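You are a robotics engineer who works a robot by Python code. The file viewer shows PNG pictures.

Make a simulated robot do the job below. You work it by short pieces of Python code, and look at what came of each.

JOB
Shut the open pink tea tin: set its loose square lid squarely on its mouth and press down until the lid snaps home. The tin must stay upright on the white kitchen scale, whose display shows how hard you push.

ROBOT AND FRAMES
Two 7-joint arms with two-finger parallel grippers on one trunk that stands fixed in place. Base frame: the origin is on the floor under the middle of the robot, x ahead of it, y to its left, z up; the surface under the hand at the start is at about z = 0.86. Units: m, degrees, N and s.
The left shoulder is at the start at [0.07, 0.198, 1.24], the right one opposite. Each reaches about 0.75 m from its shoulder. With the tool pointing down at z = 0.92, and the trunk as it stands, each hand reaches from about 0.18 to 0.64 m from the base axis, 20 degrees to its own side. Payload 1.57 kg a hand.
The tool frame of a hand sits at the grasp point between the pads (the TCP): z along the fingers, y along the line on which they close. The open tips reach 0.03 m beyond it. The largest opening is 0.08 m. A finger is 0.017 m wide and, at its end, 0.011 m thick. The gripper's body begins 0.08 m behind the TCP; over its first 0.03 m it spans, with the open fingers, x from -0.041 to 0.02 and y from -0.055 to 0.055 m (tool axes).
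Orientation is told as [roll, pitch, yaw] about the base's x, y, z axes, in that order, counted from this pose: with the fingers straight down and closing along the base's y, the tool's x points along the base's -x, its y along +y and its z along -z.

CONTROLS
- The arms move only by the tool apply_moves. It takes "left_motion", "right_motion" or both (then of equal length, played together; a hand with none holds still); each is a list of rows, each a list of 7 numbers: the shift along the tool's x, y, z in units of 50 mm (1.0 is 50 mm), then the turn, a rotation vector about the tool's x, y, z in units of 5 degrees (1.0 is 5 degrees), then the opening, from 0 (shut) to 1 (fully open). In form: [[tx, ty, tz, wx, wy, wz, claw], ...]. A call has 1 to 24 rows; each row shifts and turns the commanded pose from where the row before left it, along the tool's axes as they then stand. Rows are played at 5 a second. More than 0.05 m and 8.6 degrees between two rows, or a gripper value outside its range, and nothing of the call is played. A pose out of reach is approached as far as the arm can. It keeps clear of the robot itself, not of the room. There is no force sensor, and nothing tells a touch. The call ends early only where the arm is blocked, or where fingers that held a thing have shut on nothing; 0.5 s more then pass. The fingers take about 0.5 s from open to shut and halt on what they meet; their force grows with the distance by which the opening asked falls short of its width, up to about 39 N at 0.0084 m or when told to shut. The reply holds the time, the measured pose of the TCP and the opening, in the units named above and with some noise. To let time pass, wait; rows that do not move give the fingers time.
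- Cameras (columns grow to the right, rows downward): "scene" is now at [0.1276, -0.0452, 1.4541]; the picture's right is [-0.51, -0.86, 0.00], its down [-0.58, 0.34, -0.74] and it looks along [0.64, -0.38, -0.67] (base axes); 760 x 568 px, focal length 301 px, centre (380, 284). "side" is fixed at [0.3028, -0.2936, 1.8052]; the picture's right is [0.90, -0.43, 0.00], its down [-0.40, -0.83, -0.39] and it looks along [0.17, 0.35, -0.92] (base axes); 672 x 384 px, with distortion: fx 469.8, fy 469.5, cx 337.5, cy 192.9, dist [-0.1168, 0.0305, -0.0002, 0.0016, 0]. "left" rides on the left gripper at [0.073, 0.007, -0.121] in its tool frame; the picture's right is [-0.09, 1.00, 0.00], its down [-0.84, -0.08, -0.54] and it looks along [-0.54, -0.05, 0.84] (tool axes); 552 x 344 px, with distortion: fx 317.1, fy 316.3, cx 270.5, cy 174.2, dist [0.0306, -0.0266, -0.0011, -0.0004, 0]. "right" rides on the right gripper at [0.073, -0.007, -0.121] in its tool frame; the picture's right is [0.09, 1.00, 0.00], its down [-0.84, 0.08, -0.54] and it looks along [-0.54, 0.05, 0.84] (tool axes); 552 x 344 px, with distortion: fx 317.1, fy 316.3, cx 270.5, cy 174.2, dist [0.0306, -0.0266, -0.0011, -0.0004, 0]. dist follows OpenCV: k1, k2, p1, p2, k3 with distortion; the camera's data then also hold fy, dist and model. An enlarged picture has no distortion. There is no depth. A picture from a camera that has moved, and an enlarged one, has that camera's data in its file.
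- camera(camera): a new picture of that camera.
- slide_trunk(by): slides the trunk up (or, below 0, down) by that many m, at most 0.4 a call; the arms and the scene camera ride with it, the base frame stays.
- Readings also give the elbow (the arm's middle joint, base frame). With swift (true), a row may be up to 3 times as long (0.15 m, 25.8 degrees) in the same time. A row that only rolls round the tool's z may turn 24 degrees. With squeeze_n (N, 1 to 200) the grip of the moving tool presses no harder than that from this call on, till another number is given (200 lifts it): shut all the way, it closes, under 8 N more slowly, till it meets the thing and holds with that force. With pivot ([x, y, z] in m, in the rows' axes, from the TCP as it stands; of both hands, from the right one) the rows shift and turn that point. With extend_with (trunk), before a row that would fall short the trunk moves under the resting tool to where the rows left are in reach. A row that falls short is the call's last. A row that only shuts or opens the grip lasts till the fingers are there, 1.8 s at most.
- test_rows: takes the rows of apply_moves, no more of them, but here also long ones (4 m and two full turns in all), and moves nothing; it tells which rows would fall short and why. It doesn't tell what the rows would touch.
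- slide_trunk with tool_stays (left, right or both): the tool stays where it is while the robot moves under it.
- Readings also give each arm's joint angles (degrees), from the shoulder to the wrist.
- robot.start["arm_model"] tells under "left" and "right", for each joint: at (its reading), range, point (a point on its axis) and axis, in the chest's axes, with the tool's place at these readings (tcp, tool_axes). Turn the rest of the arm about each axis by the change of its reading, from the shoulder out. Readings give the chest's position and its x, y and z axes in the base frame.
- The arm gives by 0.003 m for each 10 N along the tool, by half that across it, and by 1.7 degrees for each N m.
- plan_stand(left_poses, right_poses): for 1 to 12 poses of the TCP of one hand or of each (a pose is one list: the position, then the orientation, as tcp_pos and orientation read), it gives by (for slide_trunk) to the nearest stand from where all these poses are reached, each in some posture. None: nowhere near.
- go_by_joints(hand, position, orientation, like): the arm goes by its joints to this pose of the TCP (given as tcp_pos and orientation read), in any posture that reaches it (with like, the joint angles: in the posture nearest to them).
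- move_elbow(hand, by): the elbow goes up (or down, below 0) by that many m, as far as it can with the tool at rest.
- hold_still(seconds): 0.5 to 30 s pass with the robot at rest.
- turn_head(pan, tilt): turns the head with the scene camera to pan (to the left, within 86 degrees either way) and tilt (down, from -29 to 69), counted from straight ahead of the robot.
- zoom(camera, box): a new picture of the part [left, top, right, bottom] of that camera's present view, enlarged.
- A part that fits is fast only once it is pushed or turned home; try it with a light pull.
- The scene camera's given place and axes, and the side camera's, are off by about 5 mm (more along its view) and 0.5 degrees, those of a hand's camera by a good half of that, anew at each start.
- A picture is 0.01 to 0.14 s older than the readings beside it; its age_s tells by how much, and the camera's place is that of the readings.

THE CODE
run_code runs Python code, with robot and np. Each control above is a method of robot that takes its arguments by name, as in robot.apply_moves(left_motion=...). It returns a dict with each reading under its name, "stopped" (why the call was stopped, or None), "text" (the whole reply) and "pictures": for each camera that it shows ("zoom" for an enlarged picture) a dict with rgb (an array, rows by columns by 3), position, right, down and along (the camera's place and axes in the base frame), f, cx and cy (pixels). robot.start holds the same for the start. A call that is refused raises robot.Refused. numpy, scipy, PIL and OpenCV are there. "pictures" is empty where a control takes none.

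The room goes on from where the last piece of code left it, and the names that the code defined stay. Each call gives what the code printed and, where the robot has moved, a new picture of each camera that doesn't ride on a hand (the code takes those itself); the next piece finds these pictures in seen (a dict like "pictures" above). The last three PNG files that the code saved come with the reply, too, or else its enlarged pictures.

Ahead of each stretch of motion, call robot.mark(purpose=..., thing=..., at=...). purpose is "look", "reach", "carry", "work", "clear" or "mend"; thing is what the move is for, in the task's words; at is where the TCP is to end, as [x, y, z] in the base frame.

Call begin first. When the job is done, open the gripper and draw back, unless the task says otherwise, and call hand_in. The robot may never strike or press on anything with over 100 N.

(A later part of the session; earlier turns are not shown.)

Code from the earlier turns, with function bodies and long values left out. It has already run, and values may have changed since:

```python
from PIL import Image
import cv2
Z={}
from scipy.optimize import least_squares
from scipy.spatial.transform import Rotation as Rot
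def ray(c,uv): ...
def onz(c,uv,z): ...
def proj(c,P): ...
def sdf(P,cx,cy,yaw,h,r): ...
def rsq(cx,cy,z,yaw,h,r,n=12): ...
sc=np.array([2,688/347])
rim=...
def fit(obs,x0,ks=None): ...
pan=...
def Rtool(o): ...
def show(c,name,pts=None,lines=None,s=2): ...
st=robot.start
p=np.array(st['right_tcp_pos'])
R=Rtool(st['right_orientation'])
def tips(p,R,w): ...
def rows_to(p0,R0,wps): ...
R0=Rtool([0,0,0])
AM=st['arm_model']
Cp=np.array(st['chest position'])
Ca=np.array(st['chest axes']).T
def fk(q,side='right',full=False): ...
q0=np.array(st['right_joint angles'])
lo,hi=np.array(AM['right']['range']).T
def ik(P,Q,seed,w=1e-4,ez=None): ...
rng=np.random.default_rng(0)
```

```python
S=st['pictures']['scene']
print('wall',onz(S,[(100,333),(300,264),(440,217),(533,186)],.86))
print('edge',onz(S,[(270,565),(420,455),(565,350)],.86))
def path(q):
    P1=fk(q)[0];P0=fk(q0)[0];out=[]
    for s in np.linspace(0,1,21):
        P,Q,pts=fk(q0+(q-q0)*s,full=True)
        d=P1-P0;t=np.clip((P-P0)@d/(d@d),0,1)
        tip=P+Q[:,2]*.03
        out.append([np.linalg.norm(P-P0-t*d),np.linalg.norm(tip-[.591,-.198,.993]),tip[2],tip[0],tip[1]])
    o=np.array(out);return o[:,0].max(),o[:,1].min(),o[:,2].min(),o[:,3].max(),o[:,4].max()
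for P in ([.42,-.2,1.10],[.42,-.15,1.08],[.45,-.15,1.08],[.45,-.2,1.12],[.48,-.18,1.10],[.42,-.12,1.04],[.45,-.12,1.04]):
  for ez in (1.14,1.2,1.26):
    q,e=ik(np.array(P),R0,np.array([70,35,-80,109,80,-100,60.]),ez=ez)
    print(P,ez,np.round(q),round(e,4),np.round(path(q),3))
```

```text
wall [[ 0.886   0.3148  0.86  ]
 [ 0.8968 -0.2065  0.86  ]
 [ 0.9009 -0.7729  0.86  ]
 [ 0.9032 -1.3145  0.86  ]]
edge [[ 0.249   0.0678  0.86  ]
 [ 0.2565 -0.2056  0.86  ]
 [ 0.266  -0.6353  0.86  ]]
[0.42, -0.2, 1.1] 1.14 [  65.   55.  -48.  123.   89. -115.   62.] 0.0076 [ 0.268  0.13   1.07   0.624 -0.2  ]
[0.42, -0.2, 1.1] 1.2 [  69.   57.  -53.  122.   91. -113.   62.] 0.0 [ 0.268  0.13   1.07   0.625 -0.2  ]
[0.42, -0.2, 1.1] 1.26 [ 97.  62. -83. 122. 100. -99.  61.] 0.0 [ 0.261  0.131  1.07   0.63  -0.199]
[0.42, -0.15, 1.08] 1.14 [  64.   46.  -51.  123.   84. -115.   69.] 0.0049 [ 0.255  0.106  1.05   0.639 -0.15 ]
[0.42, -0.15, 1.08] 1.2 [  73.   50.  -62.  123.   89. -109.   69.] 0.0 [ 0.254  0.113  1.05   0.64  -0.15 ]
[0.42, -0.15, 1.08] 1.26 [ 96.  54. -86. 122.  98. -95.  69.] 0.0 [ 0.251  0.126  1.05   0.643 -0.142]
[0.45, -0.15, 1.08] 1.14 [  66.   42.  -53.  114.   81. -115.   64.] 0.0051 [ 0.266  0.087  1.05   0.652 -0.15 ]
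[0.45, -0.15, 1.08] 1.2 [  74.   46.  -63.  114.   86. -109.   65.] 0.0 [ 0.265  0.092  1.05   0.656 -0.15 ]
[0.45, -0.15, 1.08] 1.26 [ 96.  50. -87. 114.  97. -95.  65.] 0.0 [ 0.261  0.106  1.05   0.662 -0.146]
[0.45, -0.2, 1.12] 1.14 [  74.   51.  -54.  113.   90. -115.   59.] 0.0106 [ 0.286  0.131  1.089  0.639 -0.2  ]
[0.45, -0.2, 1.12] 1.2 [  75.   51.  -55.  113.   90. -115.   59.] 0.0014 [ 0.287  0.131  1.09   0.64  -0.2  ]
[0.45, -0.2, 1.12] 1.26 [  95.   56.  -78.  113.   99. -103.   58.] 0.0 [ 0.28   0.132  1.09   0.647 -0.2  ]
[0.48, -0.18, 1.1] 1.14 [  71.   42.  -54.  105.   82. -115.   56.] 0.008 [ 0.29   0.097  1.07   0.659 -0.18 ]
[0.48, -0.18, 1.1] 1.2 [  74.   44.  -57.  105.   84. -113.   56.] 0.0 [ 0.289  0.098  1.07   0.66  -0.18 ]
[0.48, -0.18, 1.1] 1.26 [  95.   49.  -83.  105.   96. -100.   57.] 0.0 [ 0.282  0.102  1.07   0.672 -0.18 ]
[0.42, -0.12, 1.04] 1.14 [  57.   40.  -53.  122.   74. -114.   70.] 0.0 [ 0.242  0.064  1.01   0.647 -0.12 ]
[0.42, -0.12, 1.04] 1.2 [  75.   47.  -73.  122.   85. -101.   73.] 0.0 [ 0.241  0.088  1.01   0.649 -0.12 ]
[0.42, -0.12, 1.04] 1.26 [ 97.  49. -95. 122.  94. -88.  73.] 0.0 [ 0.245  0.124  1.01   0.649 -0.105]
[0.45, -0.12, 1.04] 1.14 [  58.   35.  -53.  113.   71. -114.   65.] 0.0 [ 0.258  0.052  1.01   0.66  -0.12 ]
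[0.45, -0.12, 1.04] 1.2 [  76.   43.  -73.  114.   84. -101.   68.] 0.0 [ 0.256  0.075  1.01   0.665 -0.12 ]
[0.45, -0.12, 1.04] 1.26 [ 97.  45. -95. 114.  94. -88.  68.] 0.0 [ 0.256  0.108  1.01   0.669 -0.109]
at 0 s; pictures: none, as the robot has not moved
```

```python
R9=Rtool([0,0,-90])
for P in ([.591,-.198,1.0],[.591,-.198,1.06],[.597,-.198,1.0],[.597,-.198,1.06],[.603,-.198,1.02]):
    q,e=ik(np.array(P),R9,np.array([88,22,-90,35,-90,90,-82.]));print(P,np.round(q),round(e,4))
qpre,e=ik(np.array([.421,.003,.965]),Rtool([0,0,-89.5]),np.array([72,25,-78,86,-106,92,-32.]))
print(np.round(qpre),e,np.round(path(qpre),3))
for s in np.linspace(0,1,11):
    P,Q,pts=fk(q0+(qpre-q0)*s,full=True);print('  ',P,Q[:,2],pts[3],P+Q@[.09,0,-.121])
def handcam(side,P,Q):
    c0=st['pictures'][side];p0=np.array(st[side+'_tcp_pos']);Q0=Rtool(st[side+'_orientation'])
    M=Q@Q0.T;c=dict(c0);c['position']=np.array(P)+M@(c0['position']-p0)
    for k in('right','down','along'):c[k]=M@c0[k]
    return c
for y,yaw in[(.15,0),(.15,-12),(.16,-15),(.16,-20)]:
    c=handcam('left',[.4628,y,1.224],Rtool([0,0,yaw]));u=proj(c,np.r_[rsq(.591,-.198,.97,0,.038,.01),rsq(.591,-.198,1.03,0,.038,.01)]);print(y,yaw,u.min(0),u.max(0),proj(c,[[.5,-.2,.88]]))
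def smooth(n):
    s=np.linspace(0,1,n+1)[1:];return s*s*(3-2*s)
def line(p0,Q0,p1,Q1,n,g0,g1=None):
    g1=g0 if g1 is None else g1
    rv=Rot.from_matrix(Q1@Q0.T).as_rotvec();p0=np.array(p0,float);p1=np.array(p1,float)
    return [(p0+(p1-p0)*s,Rot.from_rotvec(rv*s).as_matrix()@Q0,g0+(g1-g0)*s) for s in smooth(n)]
pl=np.array(st['left_tcp_pos']);Rl=Rtool(st['left_orientation'])
Lrows=rows_to(pl,Rl,line(pl,Rl,[.4628,.16,1.224],Rtool([0,0,-15]),5,1))
print(robot.test_rows(left_motion=Lrows)['text'])
# lid outer size from silhouettes (top edge where it forms the outline, bottom bead on the near side)
top={'s_lid':[(190,215),(230,185),(300,148),(370,111)],'d_lid':[(230,111),(290,84),(340,63),(402,88),(425,132),(450,180)]}
bot={'s_lid':[(300,494),(360,463),(430,425),(490,391)],'d_lid':[(320,310),(370,287),(430,259)]}
for k in top:
    s=least_squares(lambda p:sdf(onz(Z[k],pan[k],.876),*p),[.42,0,0,.03,.01]).x;print(k,s)
    print(' top',sdf(onz(Z[k],top[k],.876),*s)+s[3],' bot',sdf(onz(Z[k],bot[k],.860),*s)+s[3])
```

```text
[0.591, -0.198, 1.0] [ 87.  22. -90.  29. -90.  87. -83.] 0.0
[0.591, -0.198, 1.06] [ 93.  22. -89.  29. -90.  93. -83.] 0.0
[0.597, -0.198, 1.0] [ 87.  19. -90.  23. -90.  87. -85.] 0.0
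[0.597, -0.198, 1.06] [ 93.  19. -90.  23. -90.  93. -85.] 0.0
[0.603, -0.198, 1.02] [ 89.  15. -90.  16. -90.  89. -89.] 0.0
[  72.   20.  -79.   82. -107.   92.  -31.] 1.557489628811717e-09 [0.155 0.18  0.935 0.421 0.003]
   [ 0.379  -0.3129  1.2335] [-0.0004  0.0016 -1.    ] [ 0.1152 -0.4047  1.3746] [ 0.289  -0.313   1.3546]
   [ 0.3746 -0.3566  1.2007] [ 0.0196  0.0928 -0.9955] [ 0.0974 -0.4276  1.3367] [ 0.288  -0.3361  1.3225]
   [ 0.3729 -0.377   1.1553] [ 0.0208  0.1888 -0.9818] [ 0.0907 -0.442   1.2934] [ 0.2998 -0.3447  1.2832]
   [ 0.3775 -0.372   1.1047] [ 0.0024  0.28   -0.96  ] [ 0.0962 -0.4471  1.249 ] [ 0.3232 -0.3367  1.2409]
   [ 0.3883 -0.3429  1.0569] [-0.0349  0.3533 -0.9349] [ 0.1136 -0.4427  1.2077] [ 0.3546 -0.3098  1.2001]
   [ 0.4025 -0.2941  1.018 ] [-0.086   0.3957 -0.9143] [ 0.1408 -0.4291  1.1736] [ 0.3884 -0.2634  1.165 ]
   [ 0.4156 -0.2323  0.9909] [-0.1395  0.3965 -0.9074] [ 0.175  -0.4071  1.1497] [ 0.4179 -0.1998  1.1381]
   [ 0.4241 -0.1652  0.9751] [-0.1776  0.3507 -0.9195] [ 0.2123 -0.3776  1.1378] [ 0.4373 -0.1244  1.1197]
   [ 0.4264 -0.1     0.9678] [-0.1787  0.2609 -0.9487] [ 0.2487 -0.342   1.1383] [ 0.443  -0.0452  1.1073]
   [ 0.4241 -0.0427  0.9653] [-0.1232  0.1379 -0.9828] [ 0.2803 -0.3019  1.1502] [0.4357 0.0296 1.0971]
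   [0.421 0.003 0.965] [-0. -0. -1.] [ 0.304  -0.259   1.1713] [0.4202 0.093  1.086 ]
0.15 0 [-46.606  142.3893] [ 64.677  219.2729] [[34.7408 83.8649]]
0.15 -12 [ 10.2379 181.047 ] [107.9789 257.3548] [[ 66.5452 127.8618]]
0.16 -15 [ 18.4435 191.1044] [113.3713 266.701 ] [[ 69.9141 139.2982]]
0.16 -20 [ 42.2925 203.6348] [131.8829 278.4187] [[ 84.831  154.2204]]
every row is in reach
s_lid [0.4167 0.0032 0.3092 0.0306 0.0101]
 top [0.0388 0.0378 0.0381 0.0383]  bot [0.0399 0.0396 0.0401 0.0403]
d_lid [0.4193 0.0011 1.2713 0.0302 0.0105]
 top [0.0385 0.038  0.0373 0.0382 0.0379 0.0375]  bot [0.038  0.0383 0.0388]
at 0 s; pictures: scene, side
```

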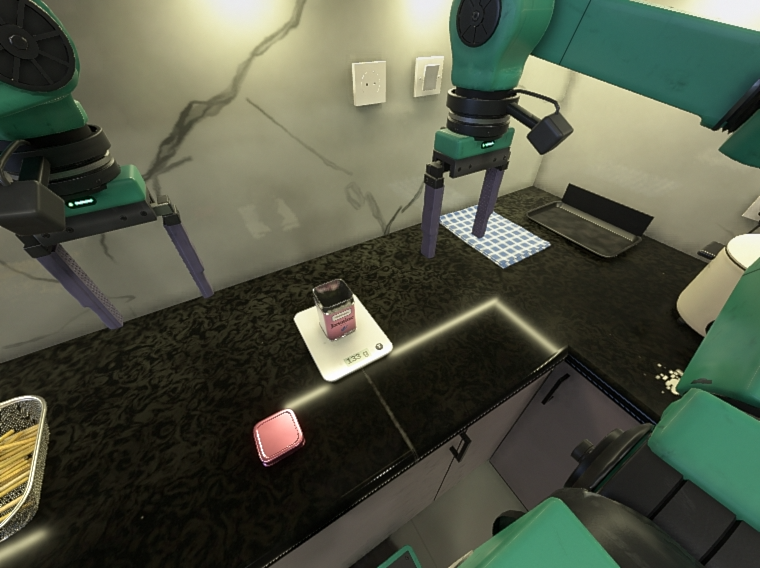

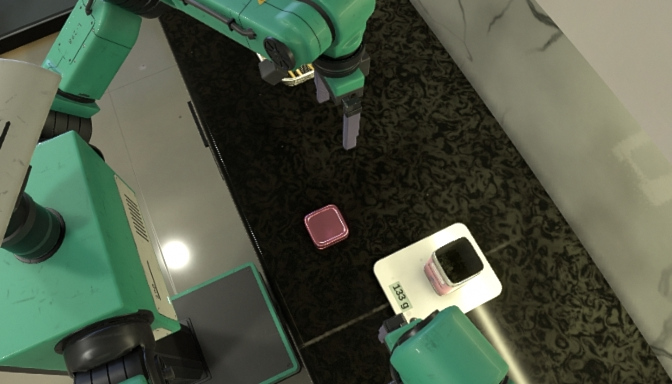

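```python
sh=fk(q0,full=True)[2][1];print(sh,np.linalg.norm(np.array([.595,-.198,1.21])-sh))
u=np.array([.45,-.8,.4]);u/=np.linalg.norm(u)
for d in(.52,.525,.53,.535,.54,.55):
    P=sh+u*d-[0,0,.21]
    print(d,robot.test_rows(right_motion=rows_to(p,R,[(P,Rtool([0,0,-110]),1)]))['text'])
```

```text
[ 0.0702 -0.1972  1.24  ] 0.5256580804388582
0.52 every row is in reach
0.525 every row is in reach
0.53 every row is in reach
0.535 every row is in reach
0.54 every row is in reach
0.55 right hand would fall short: row 1 (row 1: joint 4, 6 at its end (1 is at the shoulder); short by 0.013 m and 4.0 degrees; another posture of the arm reaches the last pose; with extend_with the robot looks for a place from which the rows are in reach)
at 0 s; pictures: scene, side
```

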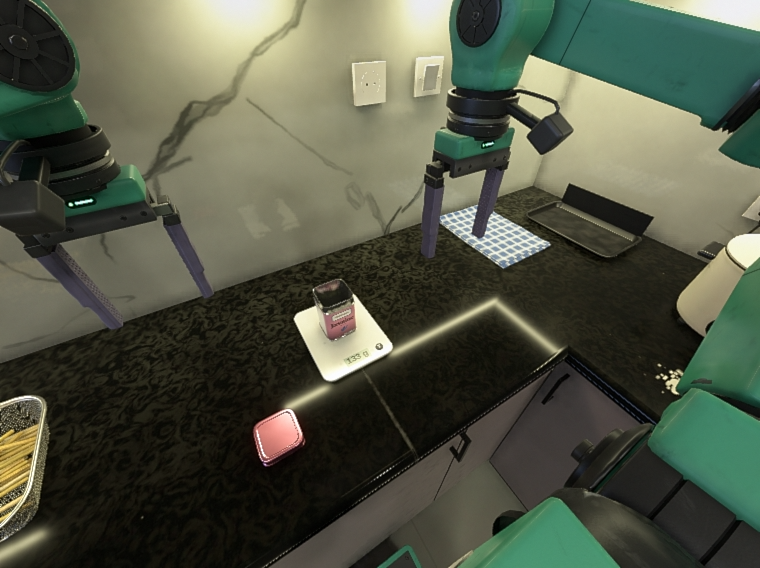

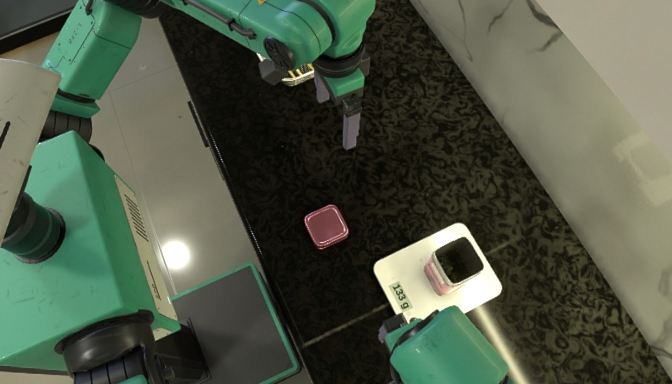

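```python
def zoomat(cam,c,P,half,name=None):
    u=proj(c,[P])[0];H,W=c['rgb'].shape[:2];hw=half;hh=half*H/W
    x=np.clip(u[0],hw,W-hw);y=np.clip(u[1],hh,H-hh)
    z=robot.zoom(camera=cam,box=[int(x-hw),int(y-hh),int(x+hw),int(y+hh)])['pictures']['zoom']
    if name:Z[name]=z
    return z
for cam,k,h in(('scene','s',64),('side','d',56),('left','l',60),('right','r',60)):
    zoomat(cam,st['pictures'][cam],[.49,-.21,.88],h,k+'_disp')
robot.mark(purpose='clear',thing='left hand out of the way of the lid',at=[.4628,.16,1.224])
r=robot.apply_moves(left_motion=Lrows);print(r['text'])
if not r['stopped']:
    robot.mark(purpose='reach',thing='square lid',at=[.421,.003,.96])
    r=robot.go_by_joints(hand='right',position=[.421,.003,.96],orientation=[0,0,-89.4],like=[float(x) for x in qpre]);print(r['text'])
    C1=robot.camera(camera='right');print(C1['text'])
    c1=C1['pictures']['right'];show(c1,'a.png')
    cl=robot.camera(camera='left')['pictures']['left'];show(cl,'b.png')
```

```text
time: 2.1
left_tcp_pos: [0.4607, 0.1606, 1.225]
left_orientation: [0.4, 0.1, -15.1]
left_grip_width: 0.0799
left_joint angles: [124.3, 41.9, -95.0, 96.5, 117.6, -104.8, 42.0]
left_elbow: [0.2373, 0.3412, 1.3522]
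right_tcp_pos: [0.3813, -0.3147, 1.2318]
right_orientation: [0.1, 0.2, 0.0]
right_grip_width: 0.0798
right_joint angles: [-8.0, 121.6, 22.6, 90.3, -57.9, 101.1, -167.9]
right_elbow: [0.1173, -0.4035, 1.3733]
left joints allow a turn about the tool's z of: [210.0, -150.0]
trunk travel left (down, up): [-0.813, 0.127]
chest position: [0.003, -0.0002, 1.2394]
chest axes: [[1.0, 0.0, -0.0024], [0.0, 1.0, 0.0006], [0.0024, -0.0006, 1.0]]
head pan, tilt: [-30.6, 42.3]
time: 6.0
left_tcp_pos: [0.461, 0.1619, 1.2256]
left_orientation: [0.3, 0.1, -15.0]
left_grip_width: 0.0799
left_joint angles: [124.4, 42.1, -95.0, 96.7, 117.7, -104.7, 42.1]
left_elbow: [0.2398, 0.3456, 1.353]
right_tcp_pos: [0.4214, 0.0038, 0.959]
right_orientation: [0.0, 0.2, -89.5]
right_grip_width: 0.0798
right_joint angles: [72.4, 20.7, -79.7, 82.7, -106.8, 91.4, -30.3]
right_elbow: [0.3028, -0.2605, 1.1714]
trunk travel left (down, up): [-0.813, 0.127]
chest position: [0.0029, 0.0004, 1.2388]
chest axes: [[1.0, 0.0, -0.003], [0.0, 1.0, -0.0006], [0.003, 0.0006, 1.0]]
head pan, tilt: [-30.6, 42.3]
taken
at 6 s; pictures: scene, side, a.png, b.png
```

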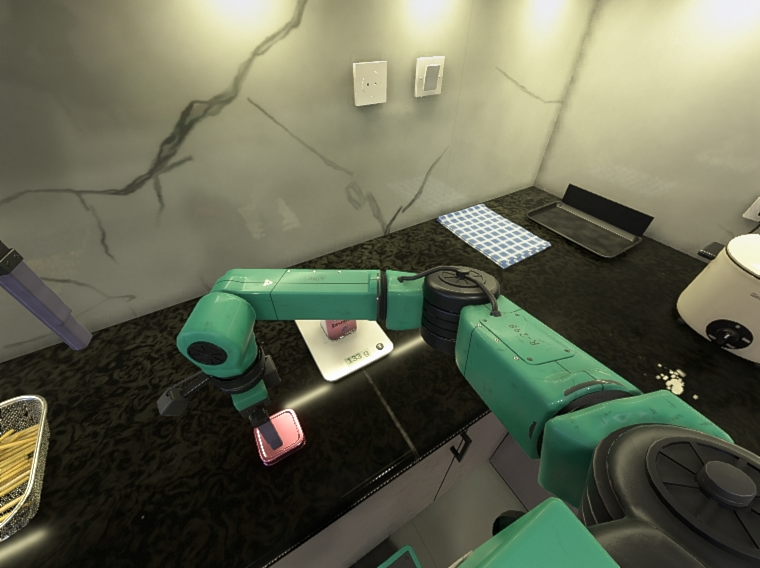

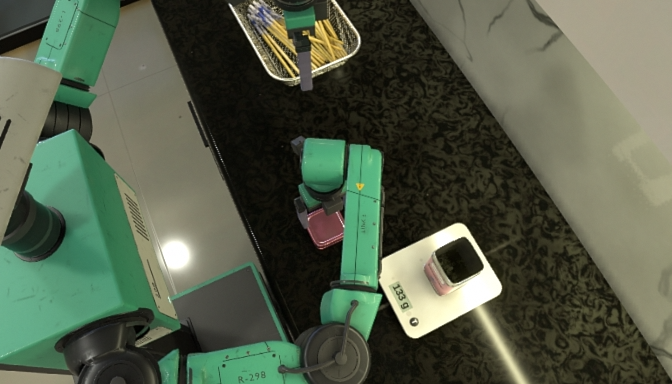

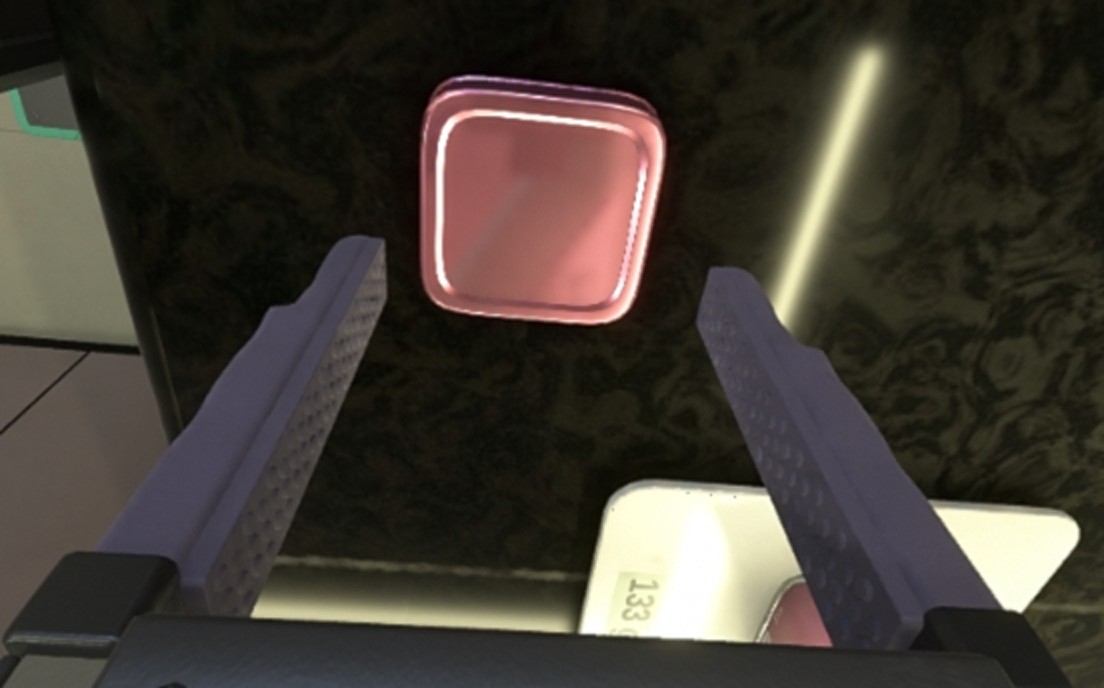

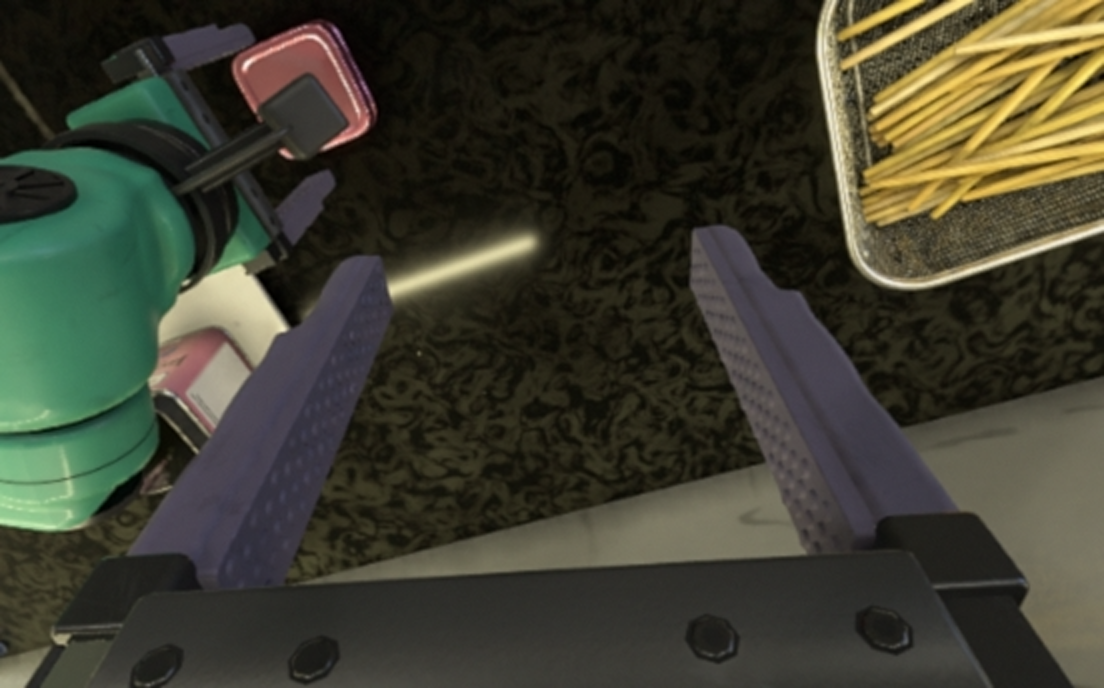

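```python
r1=r
Z['r1_lid']=robot.zoom(camera='right',box=[160,30,385,170])['pictures']['zoom']
Z['r1_f1']=robot.zoom(camera='right',box=[20,110,250,320])['pictures']['zoom']
Z['r1_f2']=robot.zoom(camera='right',box=[320,120,550,335])['pictures']['zoom']
show(Z['r1_lid'],'a.png');show(Z['r1_f1'],'b.png');show(Z['r1_f2'],'c.png')
for k in('r1_lid','r1_f1','r1_f2','r_f1','r_f2'):print(k,{a:(b if a!='rgb' else b.shape) for a,b in Z[k].items()})
```

```text
r1_lid {'position': array([0.4147, 0.076 , 1.0815]), 'right': array([ 0.9949,  0.1003, -0.0011]), 'down': array([ 0.085 , -0.8372,  0.5403]), 'along': array([ 0.0532, -0.5377, -0.8415]), 'f': 780.3, 'cx': 270.9, 'cy': 355.1, 'age_s': 0.112, 'rgb': (347, 552, 3)}
r1_f1 {'position': array([0.4147, 0.076 , 1.0815]), 'right': array([ 0.9949,  0.1003, -0.0011]), 'down': array([ 0.085 , -0.8372,  0.5403]), 'along': array([ 0.0532, -0.5377, -0.8415]), 'f': 523.6, 'cx': 470.2, 'cy': 106.0, 'age_s': 0.112, 'rgb': (347, 552, 3)}
r1_f2 {'position': array([0.4147, 0.076 , 1.0815]), 'right': array([ 0.9949,  0.1003, -0.0011]), 'down': array([ 0.085 , -0.8372,  0.5403]), 'along': array([ 0.0532, -0.5377, -0.8415]), 'f': 509.7, 'cx': 94.0, 'cy': 87.1, 'age_s': 0.112, 'rgb': (347, 552, 3)}
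r_f1 {'position': array([ 0.3099, -0.3211,  1.3531]), 'right': array([-0.0925,  0.9957,  0.0034]), 'down': array([0.8372, 0.0759, 0.5417]), 'along': array([ 0.5391,  0.053 , -0.8406]), 'f': 1567.2, 'cx': 745.5, 'cy': 342.0, 'age_s': 0.124, 'rgb': (347, 552, 3)}
r_f2 {'position': array([ 0.3099, -0.3211,  1.3531]), 'right': array([-0.0925,  0.9957,  0.0034]), 'down': array([0.8372, 0.0759, 0.5417]), 'along': array([ 0.5391,  0.053 , -0.8406]), 'f': 1569.0, 'cx': -238.9, 'cy': 268.3, 'age_s': 0.124, 'rgb': (347, 552, 3)}
at 6 s; pictures: a.png, b.png, c.png
```

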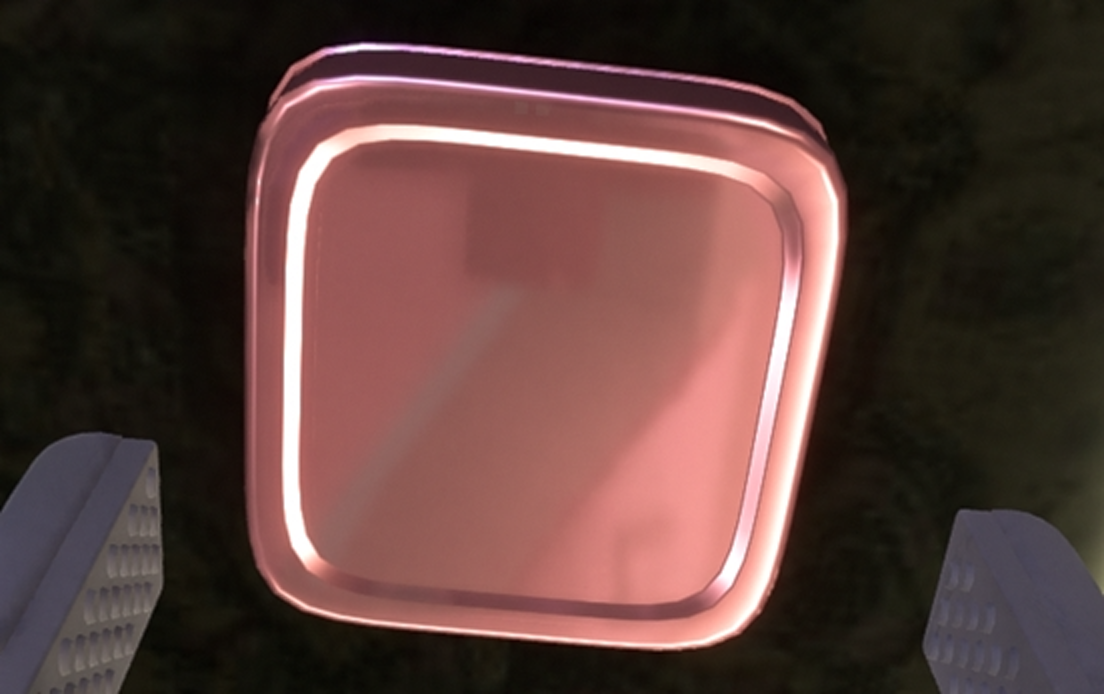

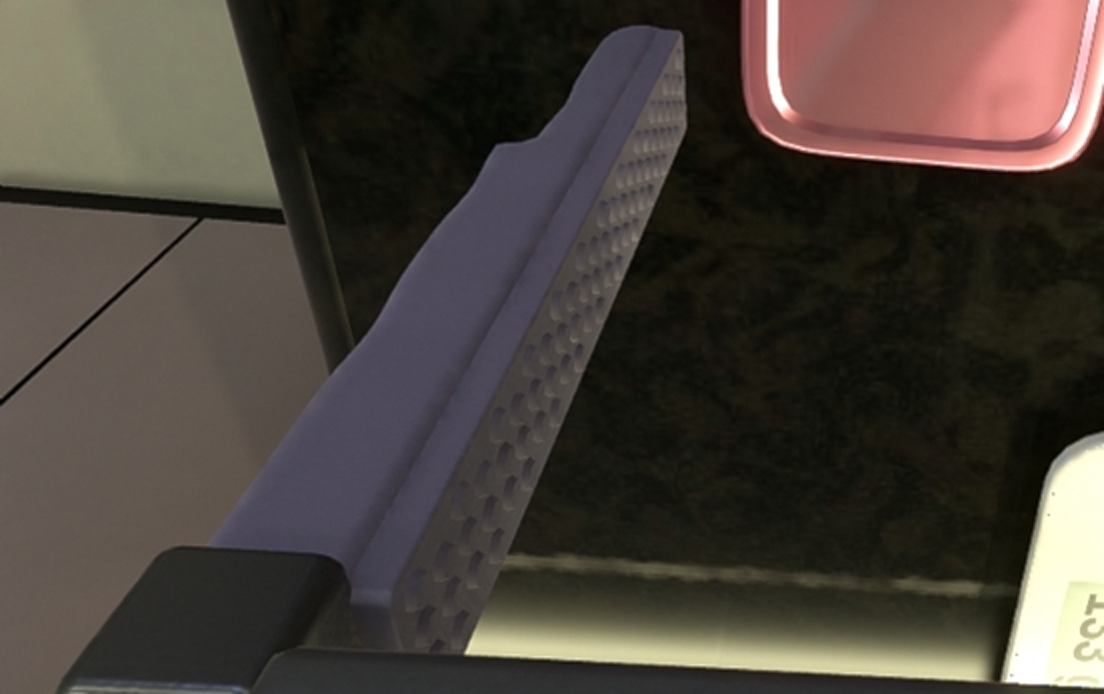

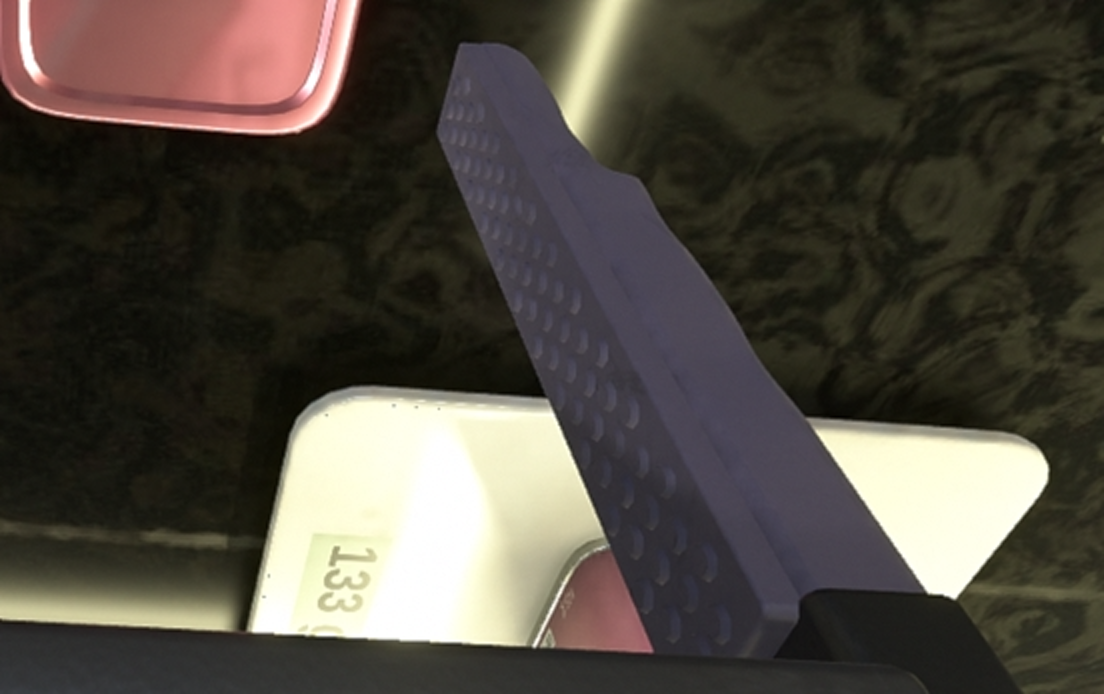

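```python
p1=np.array(r1['right_tcp_pos']);R1=Rtool(r1['right_orientation'])
zoomat('left',cl,[.421,.003,.915],80,'l1_lid');show(Z['l1_lid'],'a.png',lines=tips(p1,R1,.08))
zoomat('scene',seen['scene'],[.41,.003,.9],64,'s1_lid');show(Z['s1_lid'],'b.png',lines=tips(p1,R1,.08),s=1.5)
ims=[cv2.copyMakeBorder(Z[k]['rgb'],0,568-Z[k]['rgb'].shape[0] if k[0] in'sd' else 0,0,(760-Z[k]['rgb'].shape[1]) if k[0] in 'sl' else 672-Z[k]['rgb'].shape[1],cv2.BORDER_CONSTANT) for k in('s_disp','d_disp','l_disp','r_disp')]
Image.fromarray(np.vstack([np.hstack(ims[:2]),np.hstack(ims[2:])])).save('c.png')
```

```text
at 6 s; pictures: a.png, b.png, c.png
```

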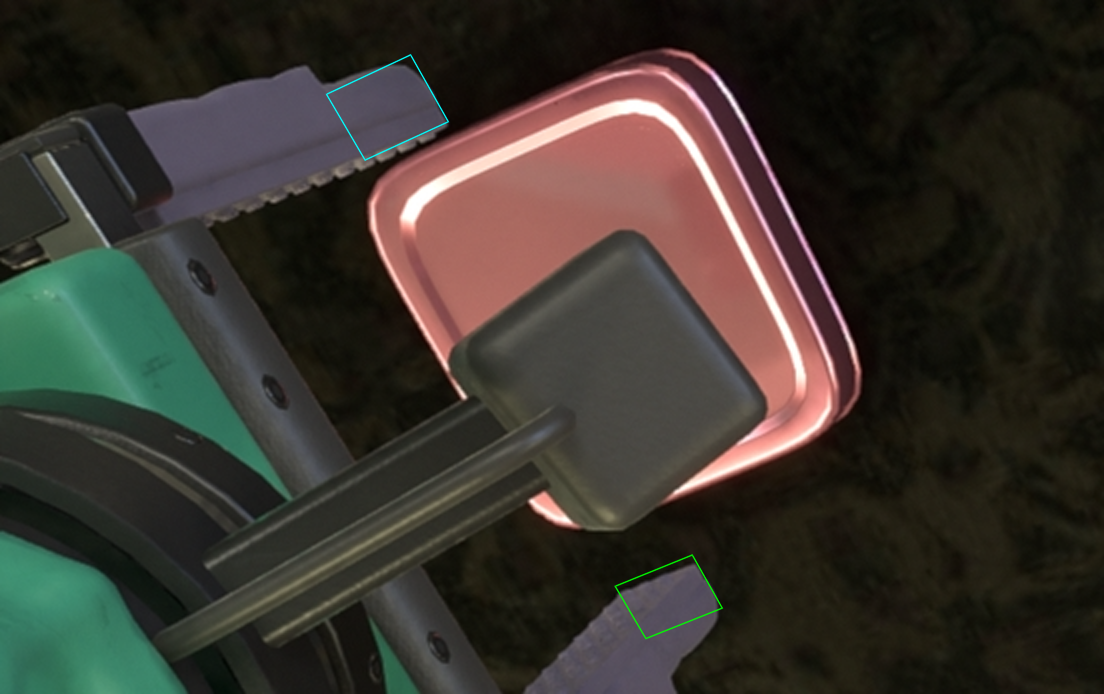

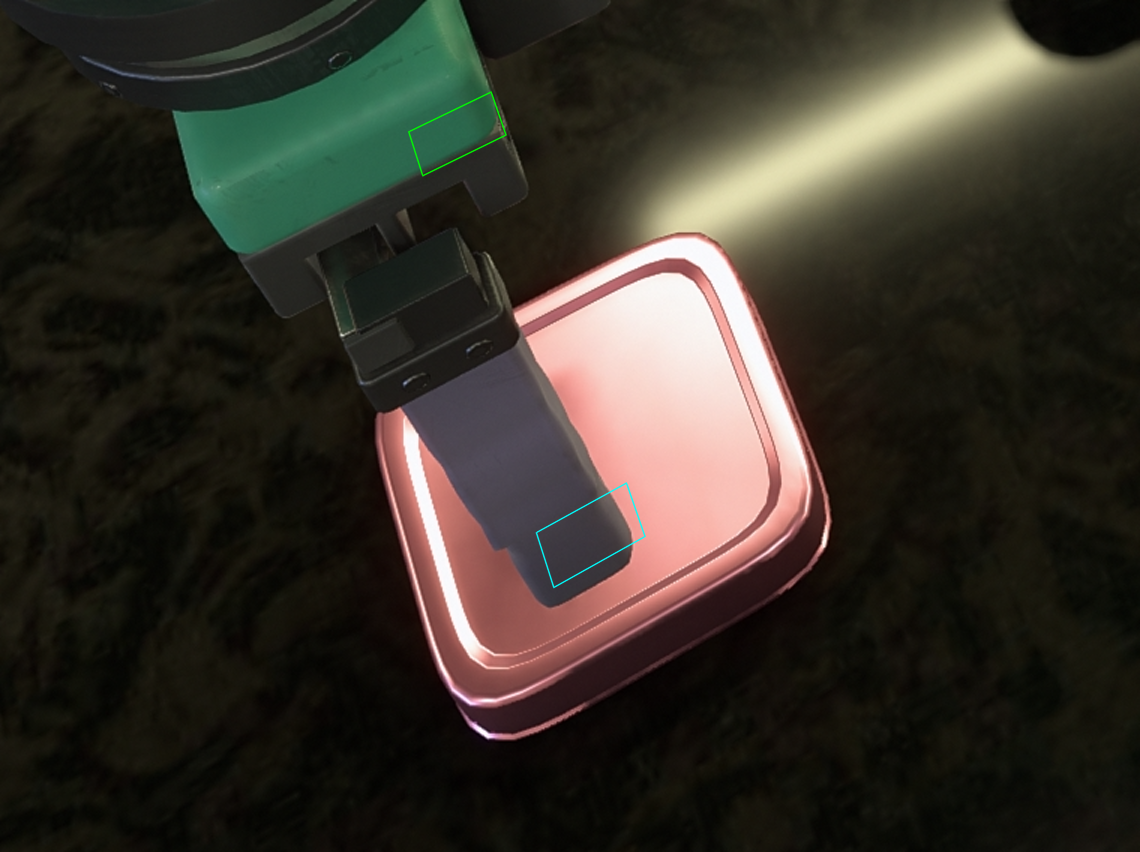

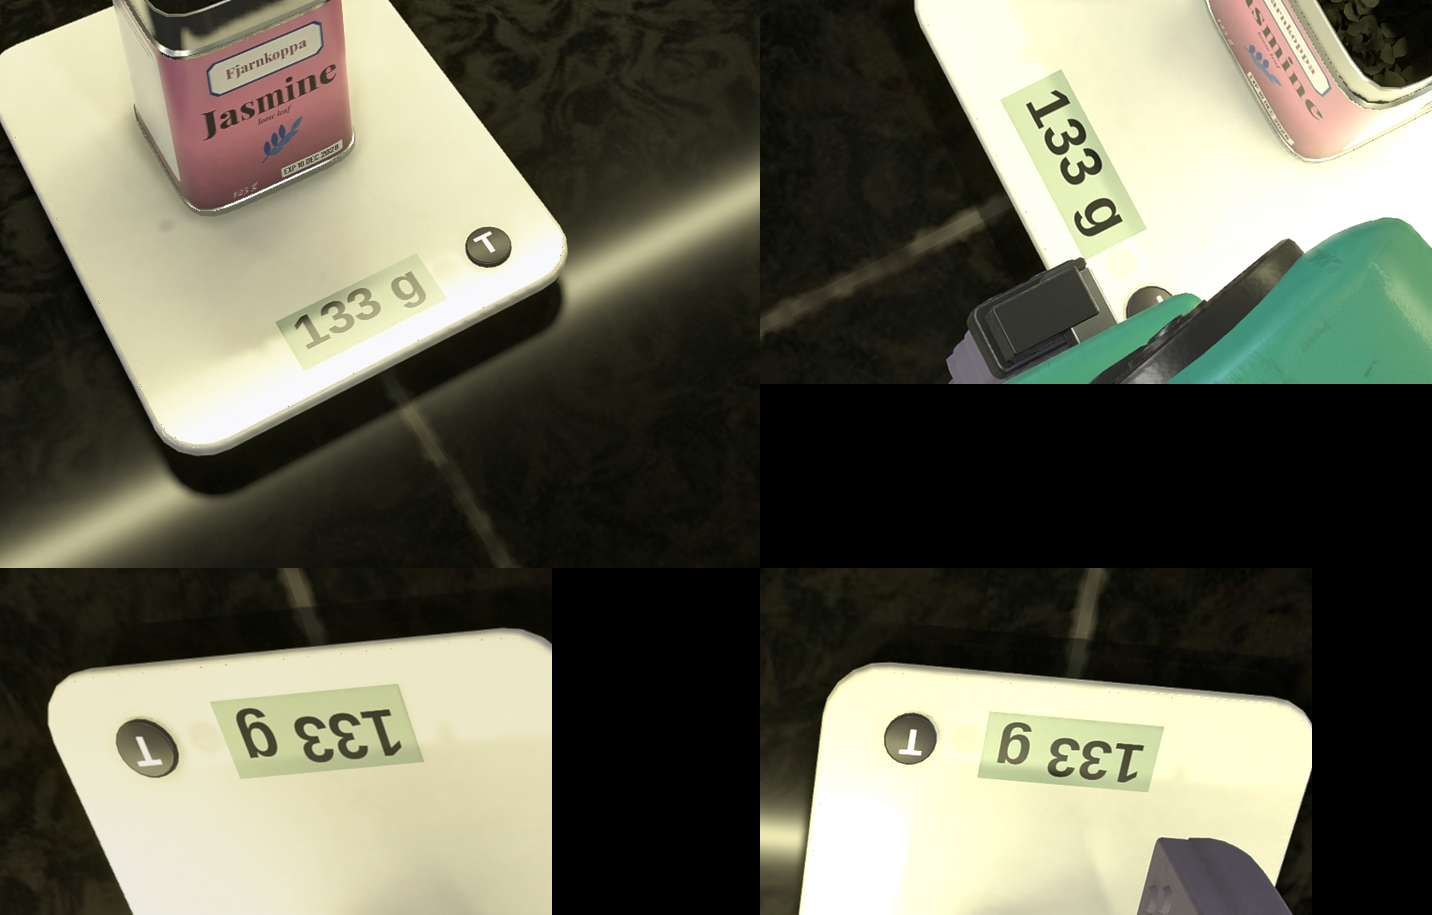

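```python
A=lambda x,s=1:np.array(x,float)/s
pan['r1_lid']=A([(308,215),(315,183),(333,158),(362,143),(395,139),(550,153),(700,170),(745,183),(772,205),(783,235),(782,270),(758,410),(730,550),(719,580),(697,600),(660,606),(520,595),(385,581),(340,570),(313,551),(301,520),(300,400),(303,290)],2)
pan['l1_lid']=A([(418,222),(424,204),(445,188),(530,151),(610,117),(638,112),(662,121),(682,142),(735,250),(788,358),(793,384),(787,408),(768,428)],2)
top={'s_lid':A([(230,185),(300,148),(370,111)]),'d_lid':A([(230,111),(290,84),(340,63),(402,88),(425,132),(450,180)]),
'r1_lid':A([(246,240),(245,380),(245,510),(380,627),(520,638),(650,649),(785,560),(812,410),(838,265)],2),
'l1_lid':A([(440,137),(520,100),(590,69),(385,262),(420,330),(720,482),(780,456)],2),
'r_lid':np.array([(870,245),(800,390),(735,528),(350,601),(470,610),(570,617)])/sc}
bot={'s_lid':A([(300,494),(360,463),(430,425),(490,391)]),'d_lid':A([(320,310),(370,287),(430,259)]),
'r1_lid':A([(400,44),(550,60),(700,76)],2),'l1_lid':A([(738,103),(790,212),(845,325)],2),
'r_lid':np.array([(500,69),(620,82),(740,94),(325,160),(265,305),(207,455)])/sc}
disp={'s_disp':{0:(276,322),1:(418,254),2:(446,296),3:(302,371)},
'd_disp':{0:(1062-760,69),1:(1146-760,229),2:(1083-760,259),3:(1001-760,97)},
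'l_disp':{0:(424,762-568),1:(241,779-568),2:(210,701-568),3:(399,683-568)},
'r_disp':{0:(1148-760,792-568),1:(977-760,777-568),2:(989-760,711-568),3:(1164-760,727-568)},
'r1_f2':{3:(313/2,533/2)}}
POSE={'0':(p,R),'1':(p1,R1)}
# finger corners: view, pose, sx, sy, uv
fc=[('r_f1','0',1,-1,(718/2,144/2)),('r_f1','0',-1,-1,(730/2,432/2)),('r_f2','0',1,1,(360/2,131/2)),('r_f2','0',-1,1,(289/2,410/2)),
('s_f','0',-1,-1,(676/1.5,507/1.5)),('s_f','0',1,-1,(752/1.5,558/1.5)),('s_f','0',1,1,(328/1.5,724/1.5)),
('l1_lid','1',1,1,(695/2,562/2)),('l1_lid','1',1,-1,(449/2,124/2))]
fe=[('r1_f1','1',-1,-1,(467/2,650/2)),('r1_f2','1',-1,1,(653/2,651/2))]
def corr(c,e):
    B=np.c_[c['right'],c['down'],c['along']];B2=B@Rot.from_rotvec(e[3:],degrees=True).as_matrix()
    d=dict(c);d['position']=c['position']+B@e[:3]/1000;d['right'],d['down'],d['along']=B2.T;return d
names={'s':6,'d':6,'l':6,'r':6,'lid':3,'pan':3,'top':1,'bot':2,'rim':6,'disp':9,'fin':3,'n_r':6,'n_r1':6,'n_l':6,'n_l1':6}
init={'lid':[421,3,.6],'pan':[876,30.4,10],'top':[38],'bot':[860.5,38.3],'rim':[591,-198,993,-.5,36,13],'disp':[510,-163,510,-235,483,-235,483,-163,885],'fin':[8.5,40,29]}
def unpack(x):
    o={};i=0
    for k,n in names.items():o[k]=x[i:i+n];i+=n
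    return o
def cam(k,o,noise=True):
    c=corr(Z[k],o[k[0]]);n='n_'+k.split('_')[0]
    return corr(c,o[n]) if noise and n in o else c
def perr(c,P,uv):
    return (proj(c,P)[0]-uv)/c['f']*((np.array(P)-c['position'])@c['along'])*1000
def res(x,detail=False):
    o=unpack(x);r={}
    for k in'sd':r['p'+k]=o[k]/[4,4,7,.4,.4,.4]
    for k in'lr':r['p'+k]=o[k]/[2.2,2.2,4,.25,.25,.25]
    for k in names:
        if k[:2]=='n_':r[k]=o[k]/[.4,.4,.4,.06,.06,.06]
    lx,ly,la=o['lid'][0]/1e3,o['lid'][1]/1e3,o['lid'][2]
    for k in pan:r['pan'+k]=sdf(onz(cam(k,o),pan[k],o['pan'][0]/1e3),lx,ly,la,o['pan'][1]/1e3,o['pan'][2]/1e3)*1e3/.4
    for k in top:r['top'+k]=sdf(onz(cam(k,o),top[k],o['pan'][0]/1e3),lx,ly,la,o['top'][0]/1e3,.015)*1e3/.4
    for k in bot:r['bot'+k]=sdf(onz(cam(k,o),bot[k],o['bot'][0]/1e3),lx,ly,la,o['bot'][1]/1e3,.015)*1e3/.4
    t=o['rim']
    for k in rim:r['rim'+k]=sdf(onz(cam(k,o),rim[k],t[2]/1e3),t[0]/1e3,t[1]/1e3,t[3],t[4]/1e3,t[5]/1e3)*1e3/.4
    for k in disp:r['disp'+k]=np.concatenate([perr(cam(k,o),np.r_[o['disp'][2*i:2*i+2],o['disp'][8]]/1e3,uv) for i,uv in disp[k].items()])/.5
    f=o['fin']/1e3
    r['fc']=np.concatenate([perr(cam(k,o,k[0]!='r'),POSE[n][0]+POSE[n][1]@(f*[sx,sy,1]),uv)/(.2 if k[0]=='r' else .6) for k,n,sx,sy,uv in fc])
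    e=[]
    for k,n,sx,sy,uv in fe:
        c=cam(k,o,False);d=ray(c,uv)[0];m=np.cross(d,POSE[n][1][:,2]);m/=np.linalg.norm(m)
        e.append((POSE[n][0]+POSE[n][1]@(f*[sx,sy,1])-c['position'])@m*1e3/.3)
    r['fe']=np.array(e)
    r['pf']=(o['fin']-[8.5,40.3,29.5])/[.3,.7,1.5]
    return r if detail else np.concatenate(list(r.values()))
x=np.concatenate([init.get(k,np.zeros(n)) for k,n in names.items()])
s=least_squares(res,x);O=unpack(s.x);SD=unpack(np.sqrt(np.diag(np.linalg.inv(s.jac.T@s.jac))))
for k in O:print(k,np.round(O[k],2),np.round(SD[k],2))
print({k:round(float(np.sqrt(np.mean(v**2))),2) for k,v in res(s.x,True).items()})
```

```text
s [ 0.87 -0.1  10.36 -0.09 -0.18  0.17] [1.49 1.54 1.38 0.14 0.15 0.07]
d [-5.86 -0.3  -6.46  0.01  0.33 -0.12] [2.55 2.47 1.76 0.15 0.15 0.12]
l [ 0.96  1.14 -1.18  0.24 -0.13 -0.28] [1.22 1.23 1.62 0.14 0.16 0.14]
r [-3.36 -3.13  4.1   0.36  0.31 -0.01] [0.27 0.7  1.25 0.11 0.09 0.08]
lid [418.93   0.46   0.12] [0.32 0.48 0.17]
pan [878.12  30.32  10.44] [1.44 0.07 0.28]
top [37.93] [0.1]
bot [862.2   38.68] [1.57 0.25]
rim [ 591.44 -199.26  991.31   -0.26   35.96   13.11] [0.52 0.44 1.44 0.22 0.1  0.34]
disp [ 499.04 -169.56  498.86 -229.38  475.33 -229.22  475.29 -169.2   879.4 ] [0.5  0.51 0.54 0.52 0.52 0.52 0.46 0.5  1.49]
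fin [ 8.16 40.49 28.49] [0.11 0.23 1.21]
n_r [ 0.23  0.1  -0.27 -0.    0.07  0.04] [0.38 0.36 0.37 0.05 0.05 0.05]
n_r1 [ 0.35  0.39  0.4  -0.03  0.03  0.  ] [0.31 0.32 0.37 0.06 0.06 0.06]
n_l [-0.09  0.18 -0.12 -0.01 -0.03 -0.01] [0.37 0.37 0.39 0.05 0.05 0.06]
n_l1 [ 0.13 -0.14  0.11  0.03  0.02 -0.01] [0.37 0.37 0.39 0.05 0.05 0.06]
{'ps': 0.67, 'pd': 0.79, 'pl': 0.71, 'pr': 1.23, 'n_r': 0.66, 'n_r1': 0.73, 'n_l': 0.34, 'n_l1': 0.34, 'pans_lid': 0.96, 'pand_lid': 0.9, 'panr_lid': 0.38, 'panr1_lid': 0.73, 'panl1_lid': 1.47, 'tops_lid': 0.83, 'topd_lid': 0.45, 'topr1_lid': 0.8, 'topl1_lid': 1.56, 'topr_lid': 0.61, 'bots_lid': 1.27, 'botd_lid': 0.33, 'botr1_lid': 0.08, 'botl1_lid': 0.18, 'botr_lid': 0.49, 'rims_tin': 0.63, 'rimd_tin': 1.08, 'rimr_tin': 0.76, 'riml_tin': 0.76, 'disps_disp': 0.82, 'dispd_disp': 0.58, 'displ_disp': 0.45, 'dispr_disp': 0.31, 'dispr1_f2': 0.38, 'fc': 0.47, 'fe': 1.49, 'pf': 0.78}
at 6 s; pictures: none, as the robot has not moved
```

```python
def pose(r):return np.array(r['right_tcp_pos']),Rtool(r['right_orientation'])
def brief(r):print(r['stopped'],r['time'],r['right_tcp_pos'],r['right_orientation'],r['right_grip_width'],r['right_joint angles'],r['chest position'])
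robot.mark(purpose='reach',thing='square lid',at=[.4187,.0007,.894])
cp=np.array([.4186,.0007,.912]);cR=Rtool([0,0,-89.9])
pa,Ra=np.array([.4212,.0034,.9595]),Rtool([0,.1,-89.45])
r=robot.apply_moves(right_motion=rows_to(pa,Ra,line(pa,Ra,cp,cR,4,1)));brief(r);r2=r
POSE['2']=pose(r)
Z['r2_lid']=robot.zoom(camera='right',box=[140,45,410,215])['pictures']['zoom']
def lidlines(o):
    return [rsq(o['lid'][0]/1e3,o['lid'][1]/1e3,o['pan'][0]/1e3,o['lid'][2],o['pan'][1]/1e3,o['pan'][2]/1e3),rsq(o['lid'][0]/1e3,o['lid'][1]/1e3,o['pan'][0]/1e3,o['lid'][2],o['top'][0]/1e3,.014)]
show(cam('r2_lid',O),'a.png',lines=lidlines(O));show(Z['r2_lid'],'b.png')
```

```text
None 7.2 [0.4165, 0.0008, 0.9121] [-0.1, 0.1, -89.9] 0.0798 [68.2, 20.5, -82.5, 80.6, -110.0, 86.1, -30.7] [0.0028, 0.0003, 1.2388]
at 7 s; pictures: scene, side, a.png, b.png
```

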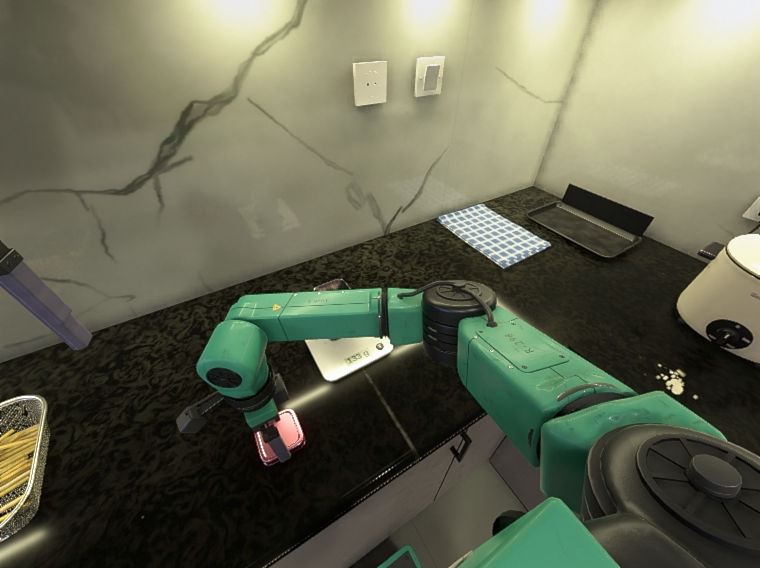

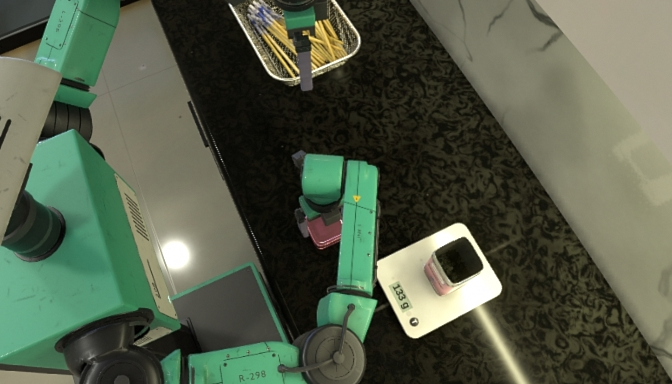

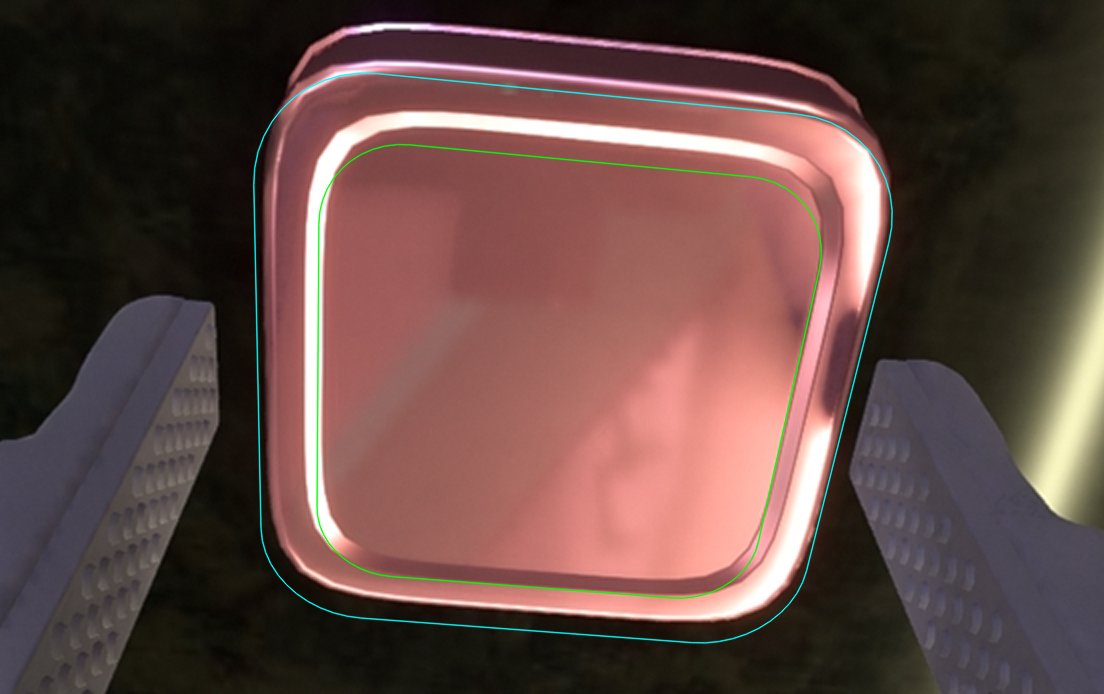

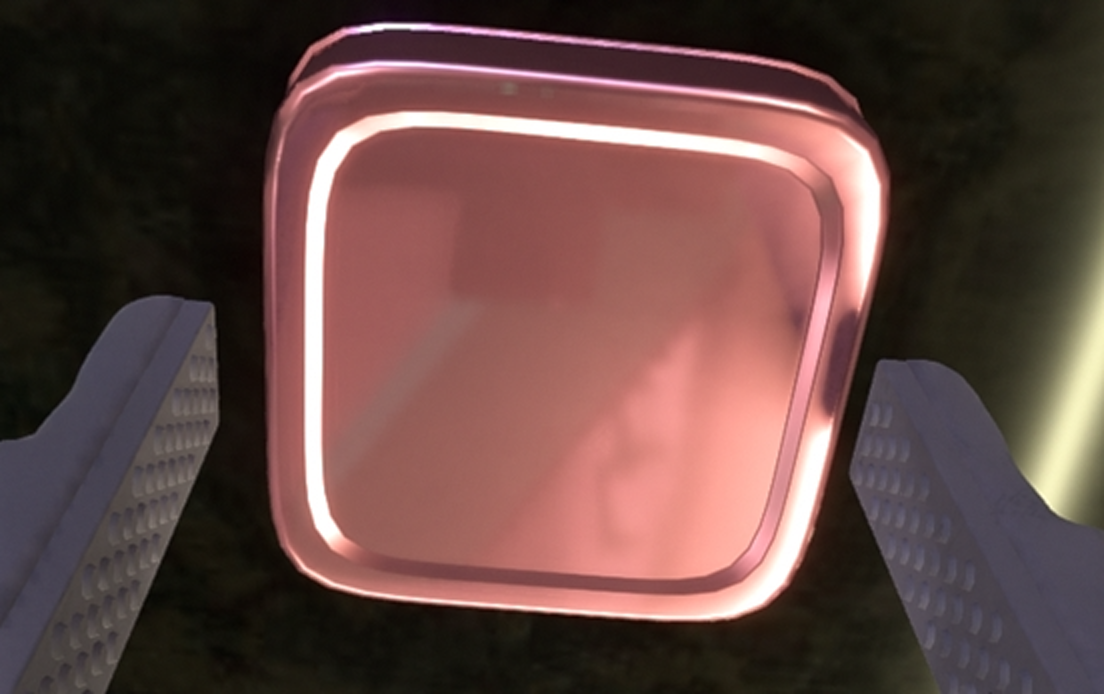

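```python
old=Z['r2_lid']
c=robot.camera(camera='right');print({k:v for k,v in c.items() if k!='pictures'})
Z['r2_lid']=robot.zoom(camera='right',box=[140,45,410,215])['pictures']['zoom']
print(old['position'],Z['r2_lid']['position'],old['along'],Z['r2_lid']['along'],old['age_s'],Z['r2_lid']['age_s'])
g=lambda c:cv2.cvtColor(c['rgb'],cv2.COLOR_RGB2GRAY).astype(np.float32)
print(cv2.phaseCorrelate(g(old),g(Z['r2_lid'])))
show(cam('r2_lid',O),'a.png',lines=lidlines(O))
cl=robot.camera(camera='left')['pictures']['left']
zoomat('left',cl,[.421,.003,.89],70,'l2_lid');show(cam('l2_lid',O),'b.png',lines=lidlines(O)+tips(*POSE['2'],.08))
zoomat('scene',seen['scene'],[.41,.003,.88],64,'s2_lid');show(cam('s2_lid',O),'c.png',lines=lidlines(O)+tips(*POSE['2'],.08),s=1.5)
```

```text
{'stopped': None, 'text': 'taken', 'taken': ''}
[0.412  0.0744 1.033 ] [0.412  0.0744 1.033 ] [ 0.0491 -0.5377 -0.8418] [ 0.0491 -0.5377 -0.8418] 0.123 0.123
((-0.010335347926854865, -0.004895712579894962), 0.9789479849883068)
at 7 s; pictures: a.png, b.png, c.png
```

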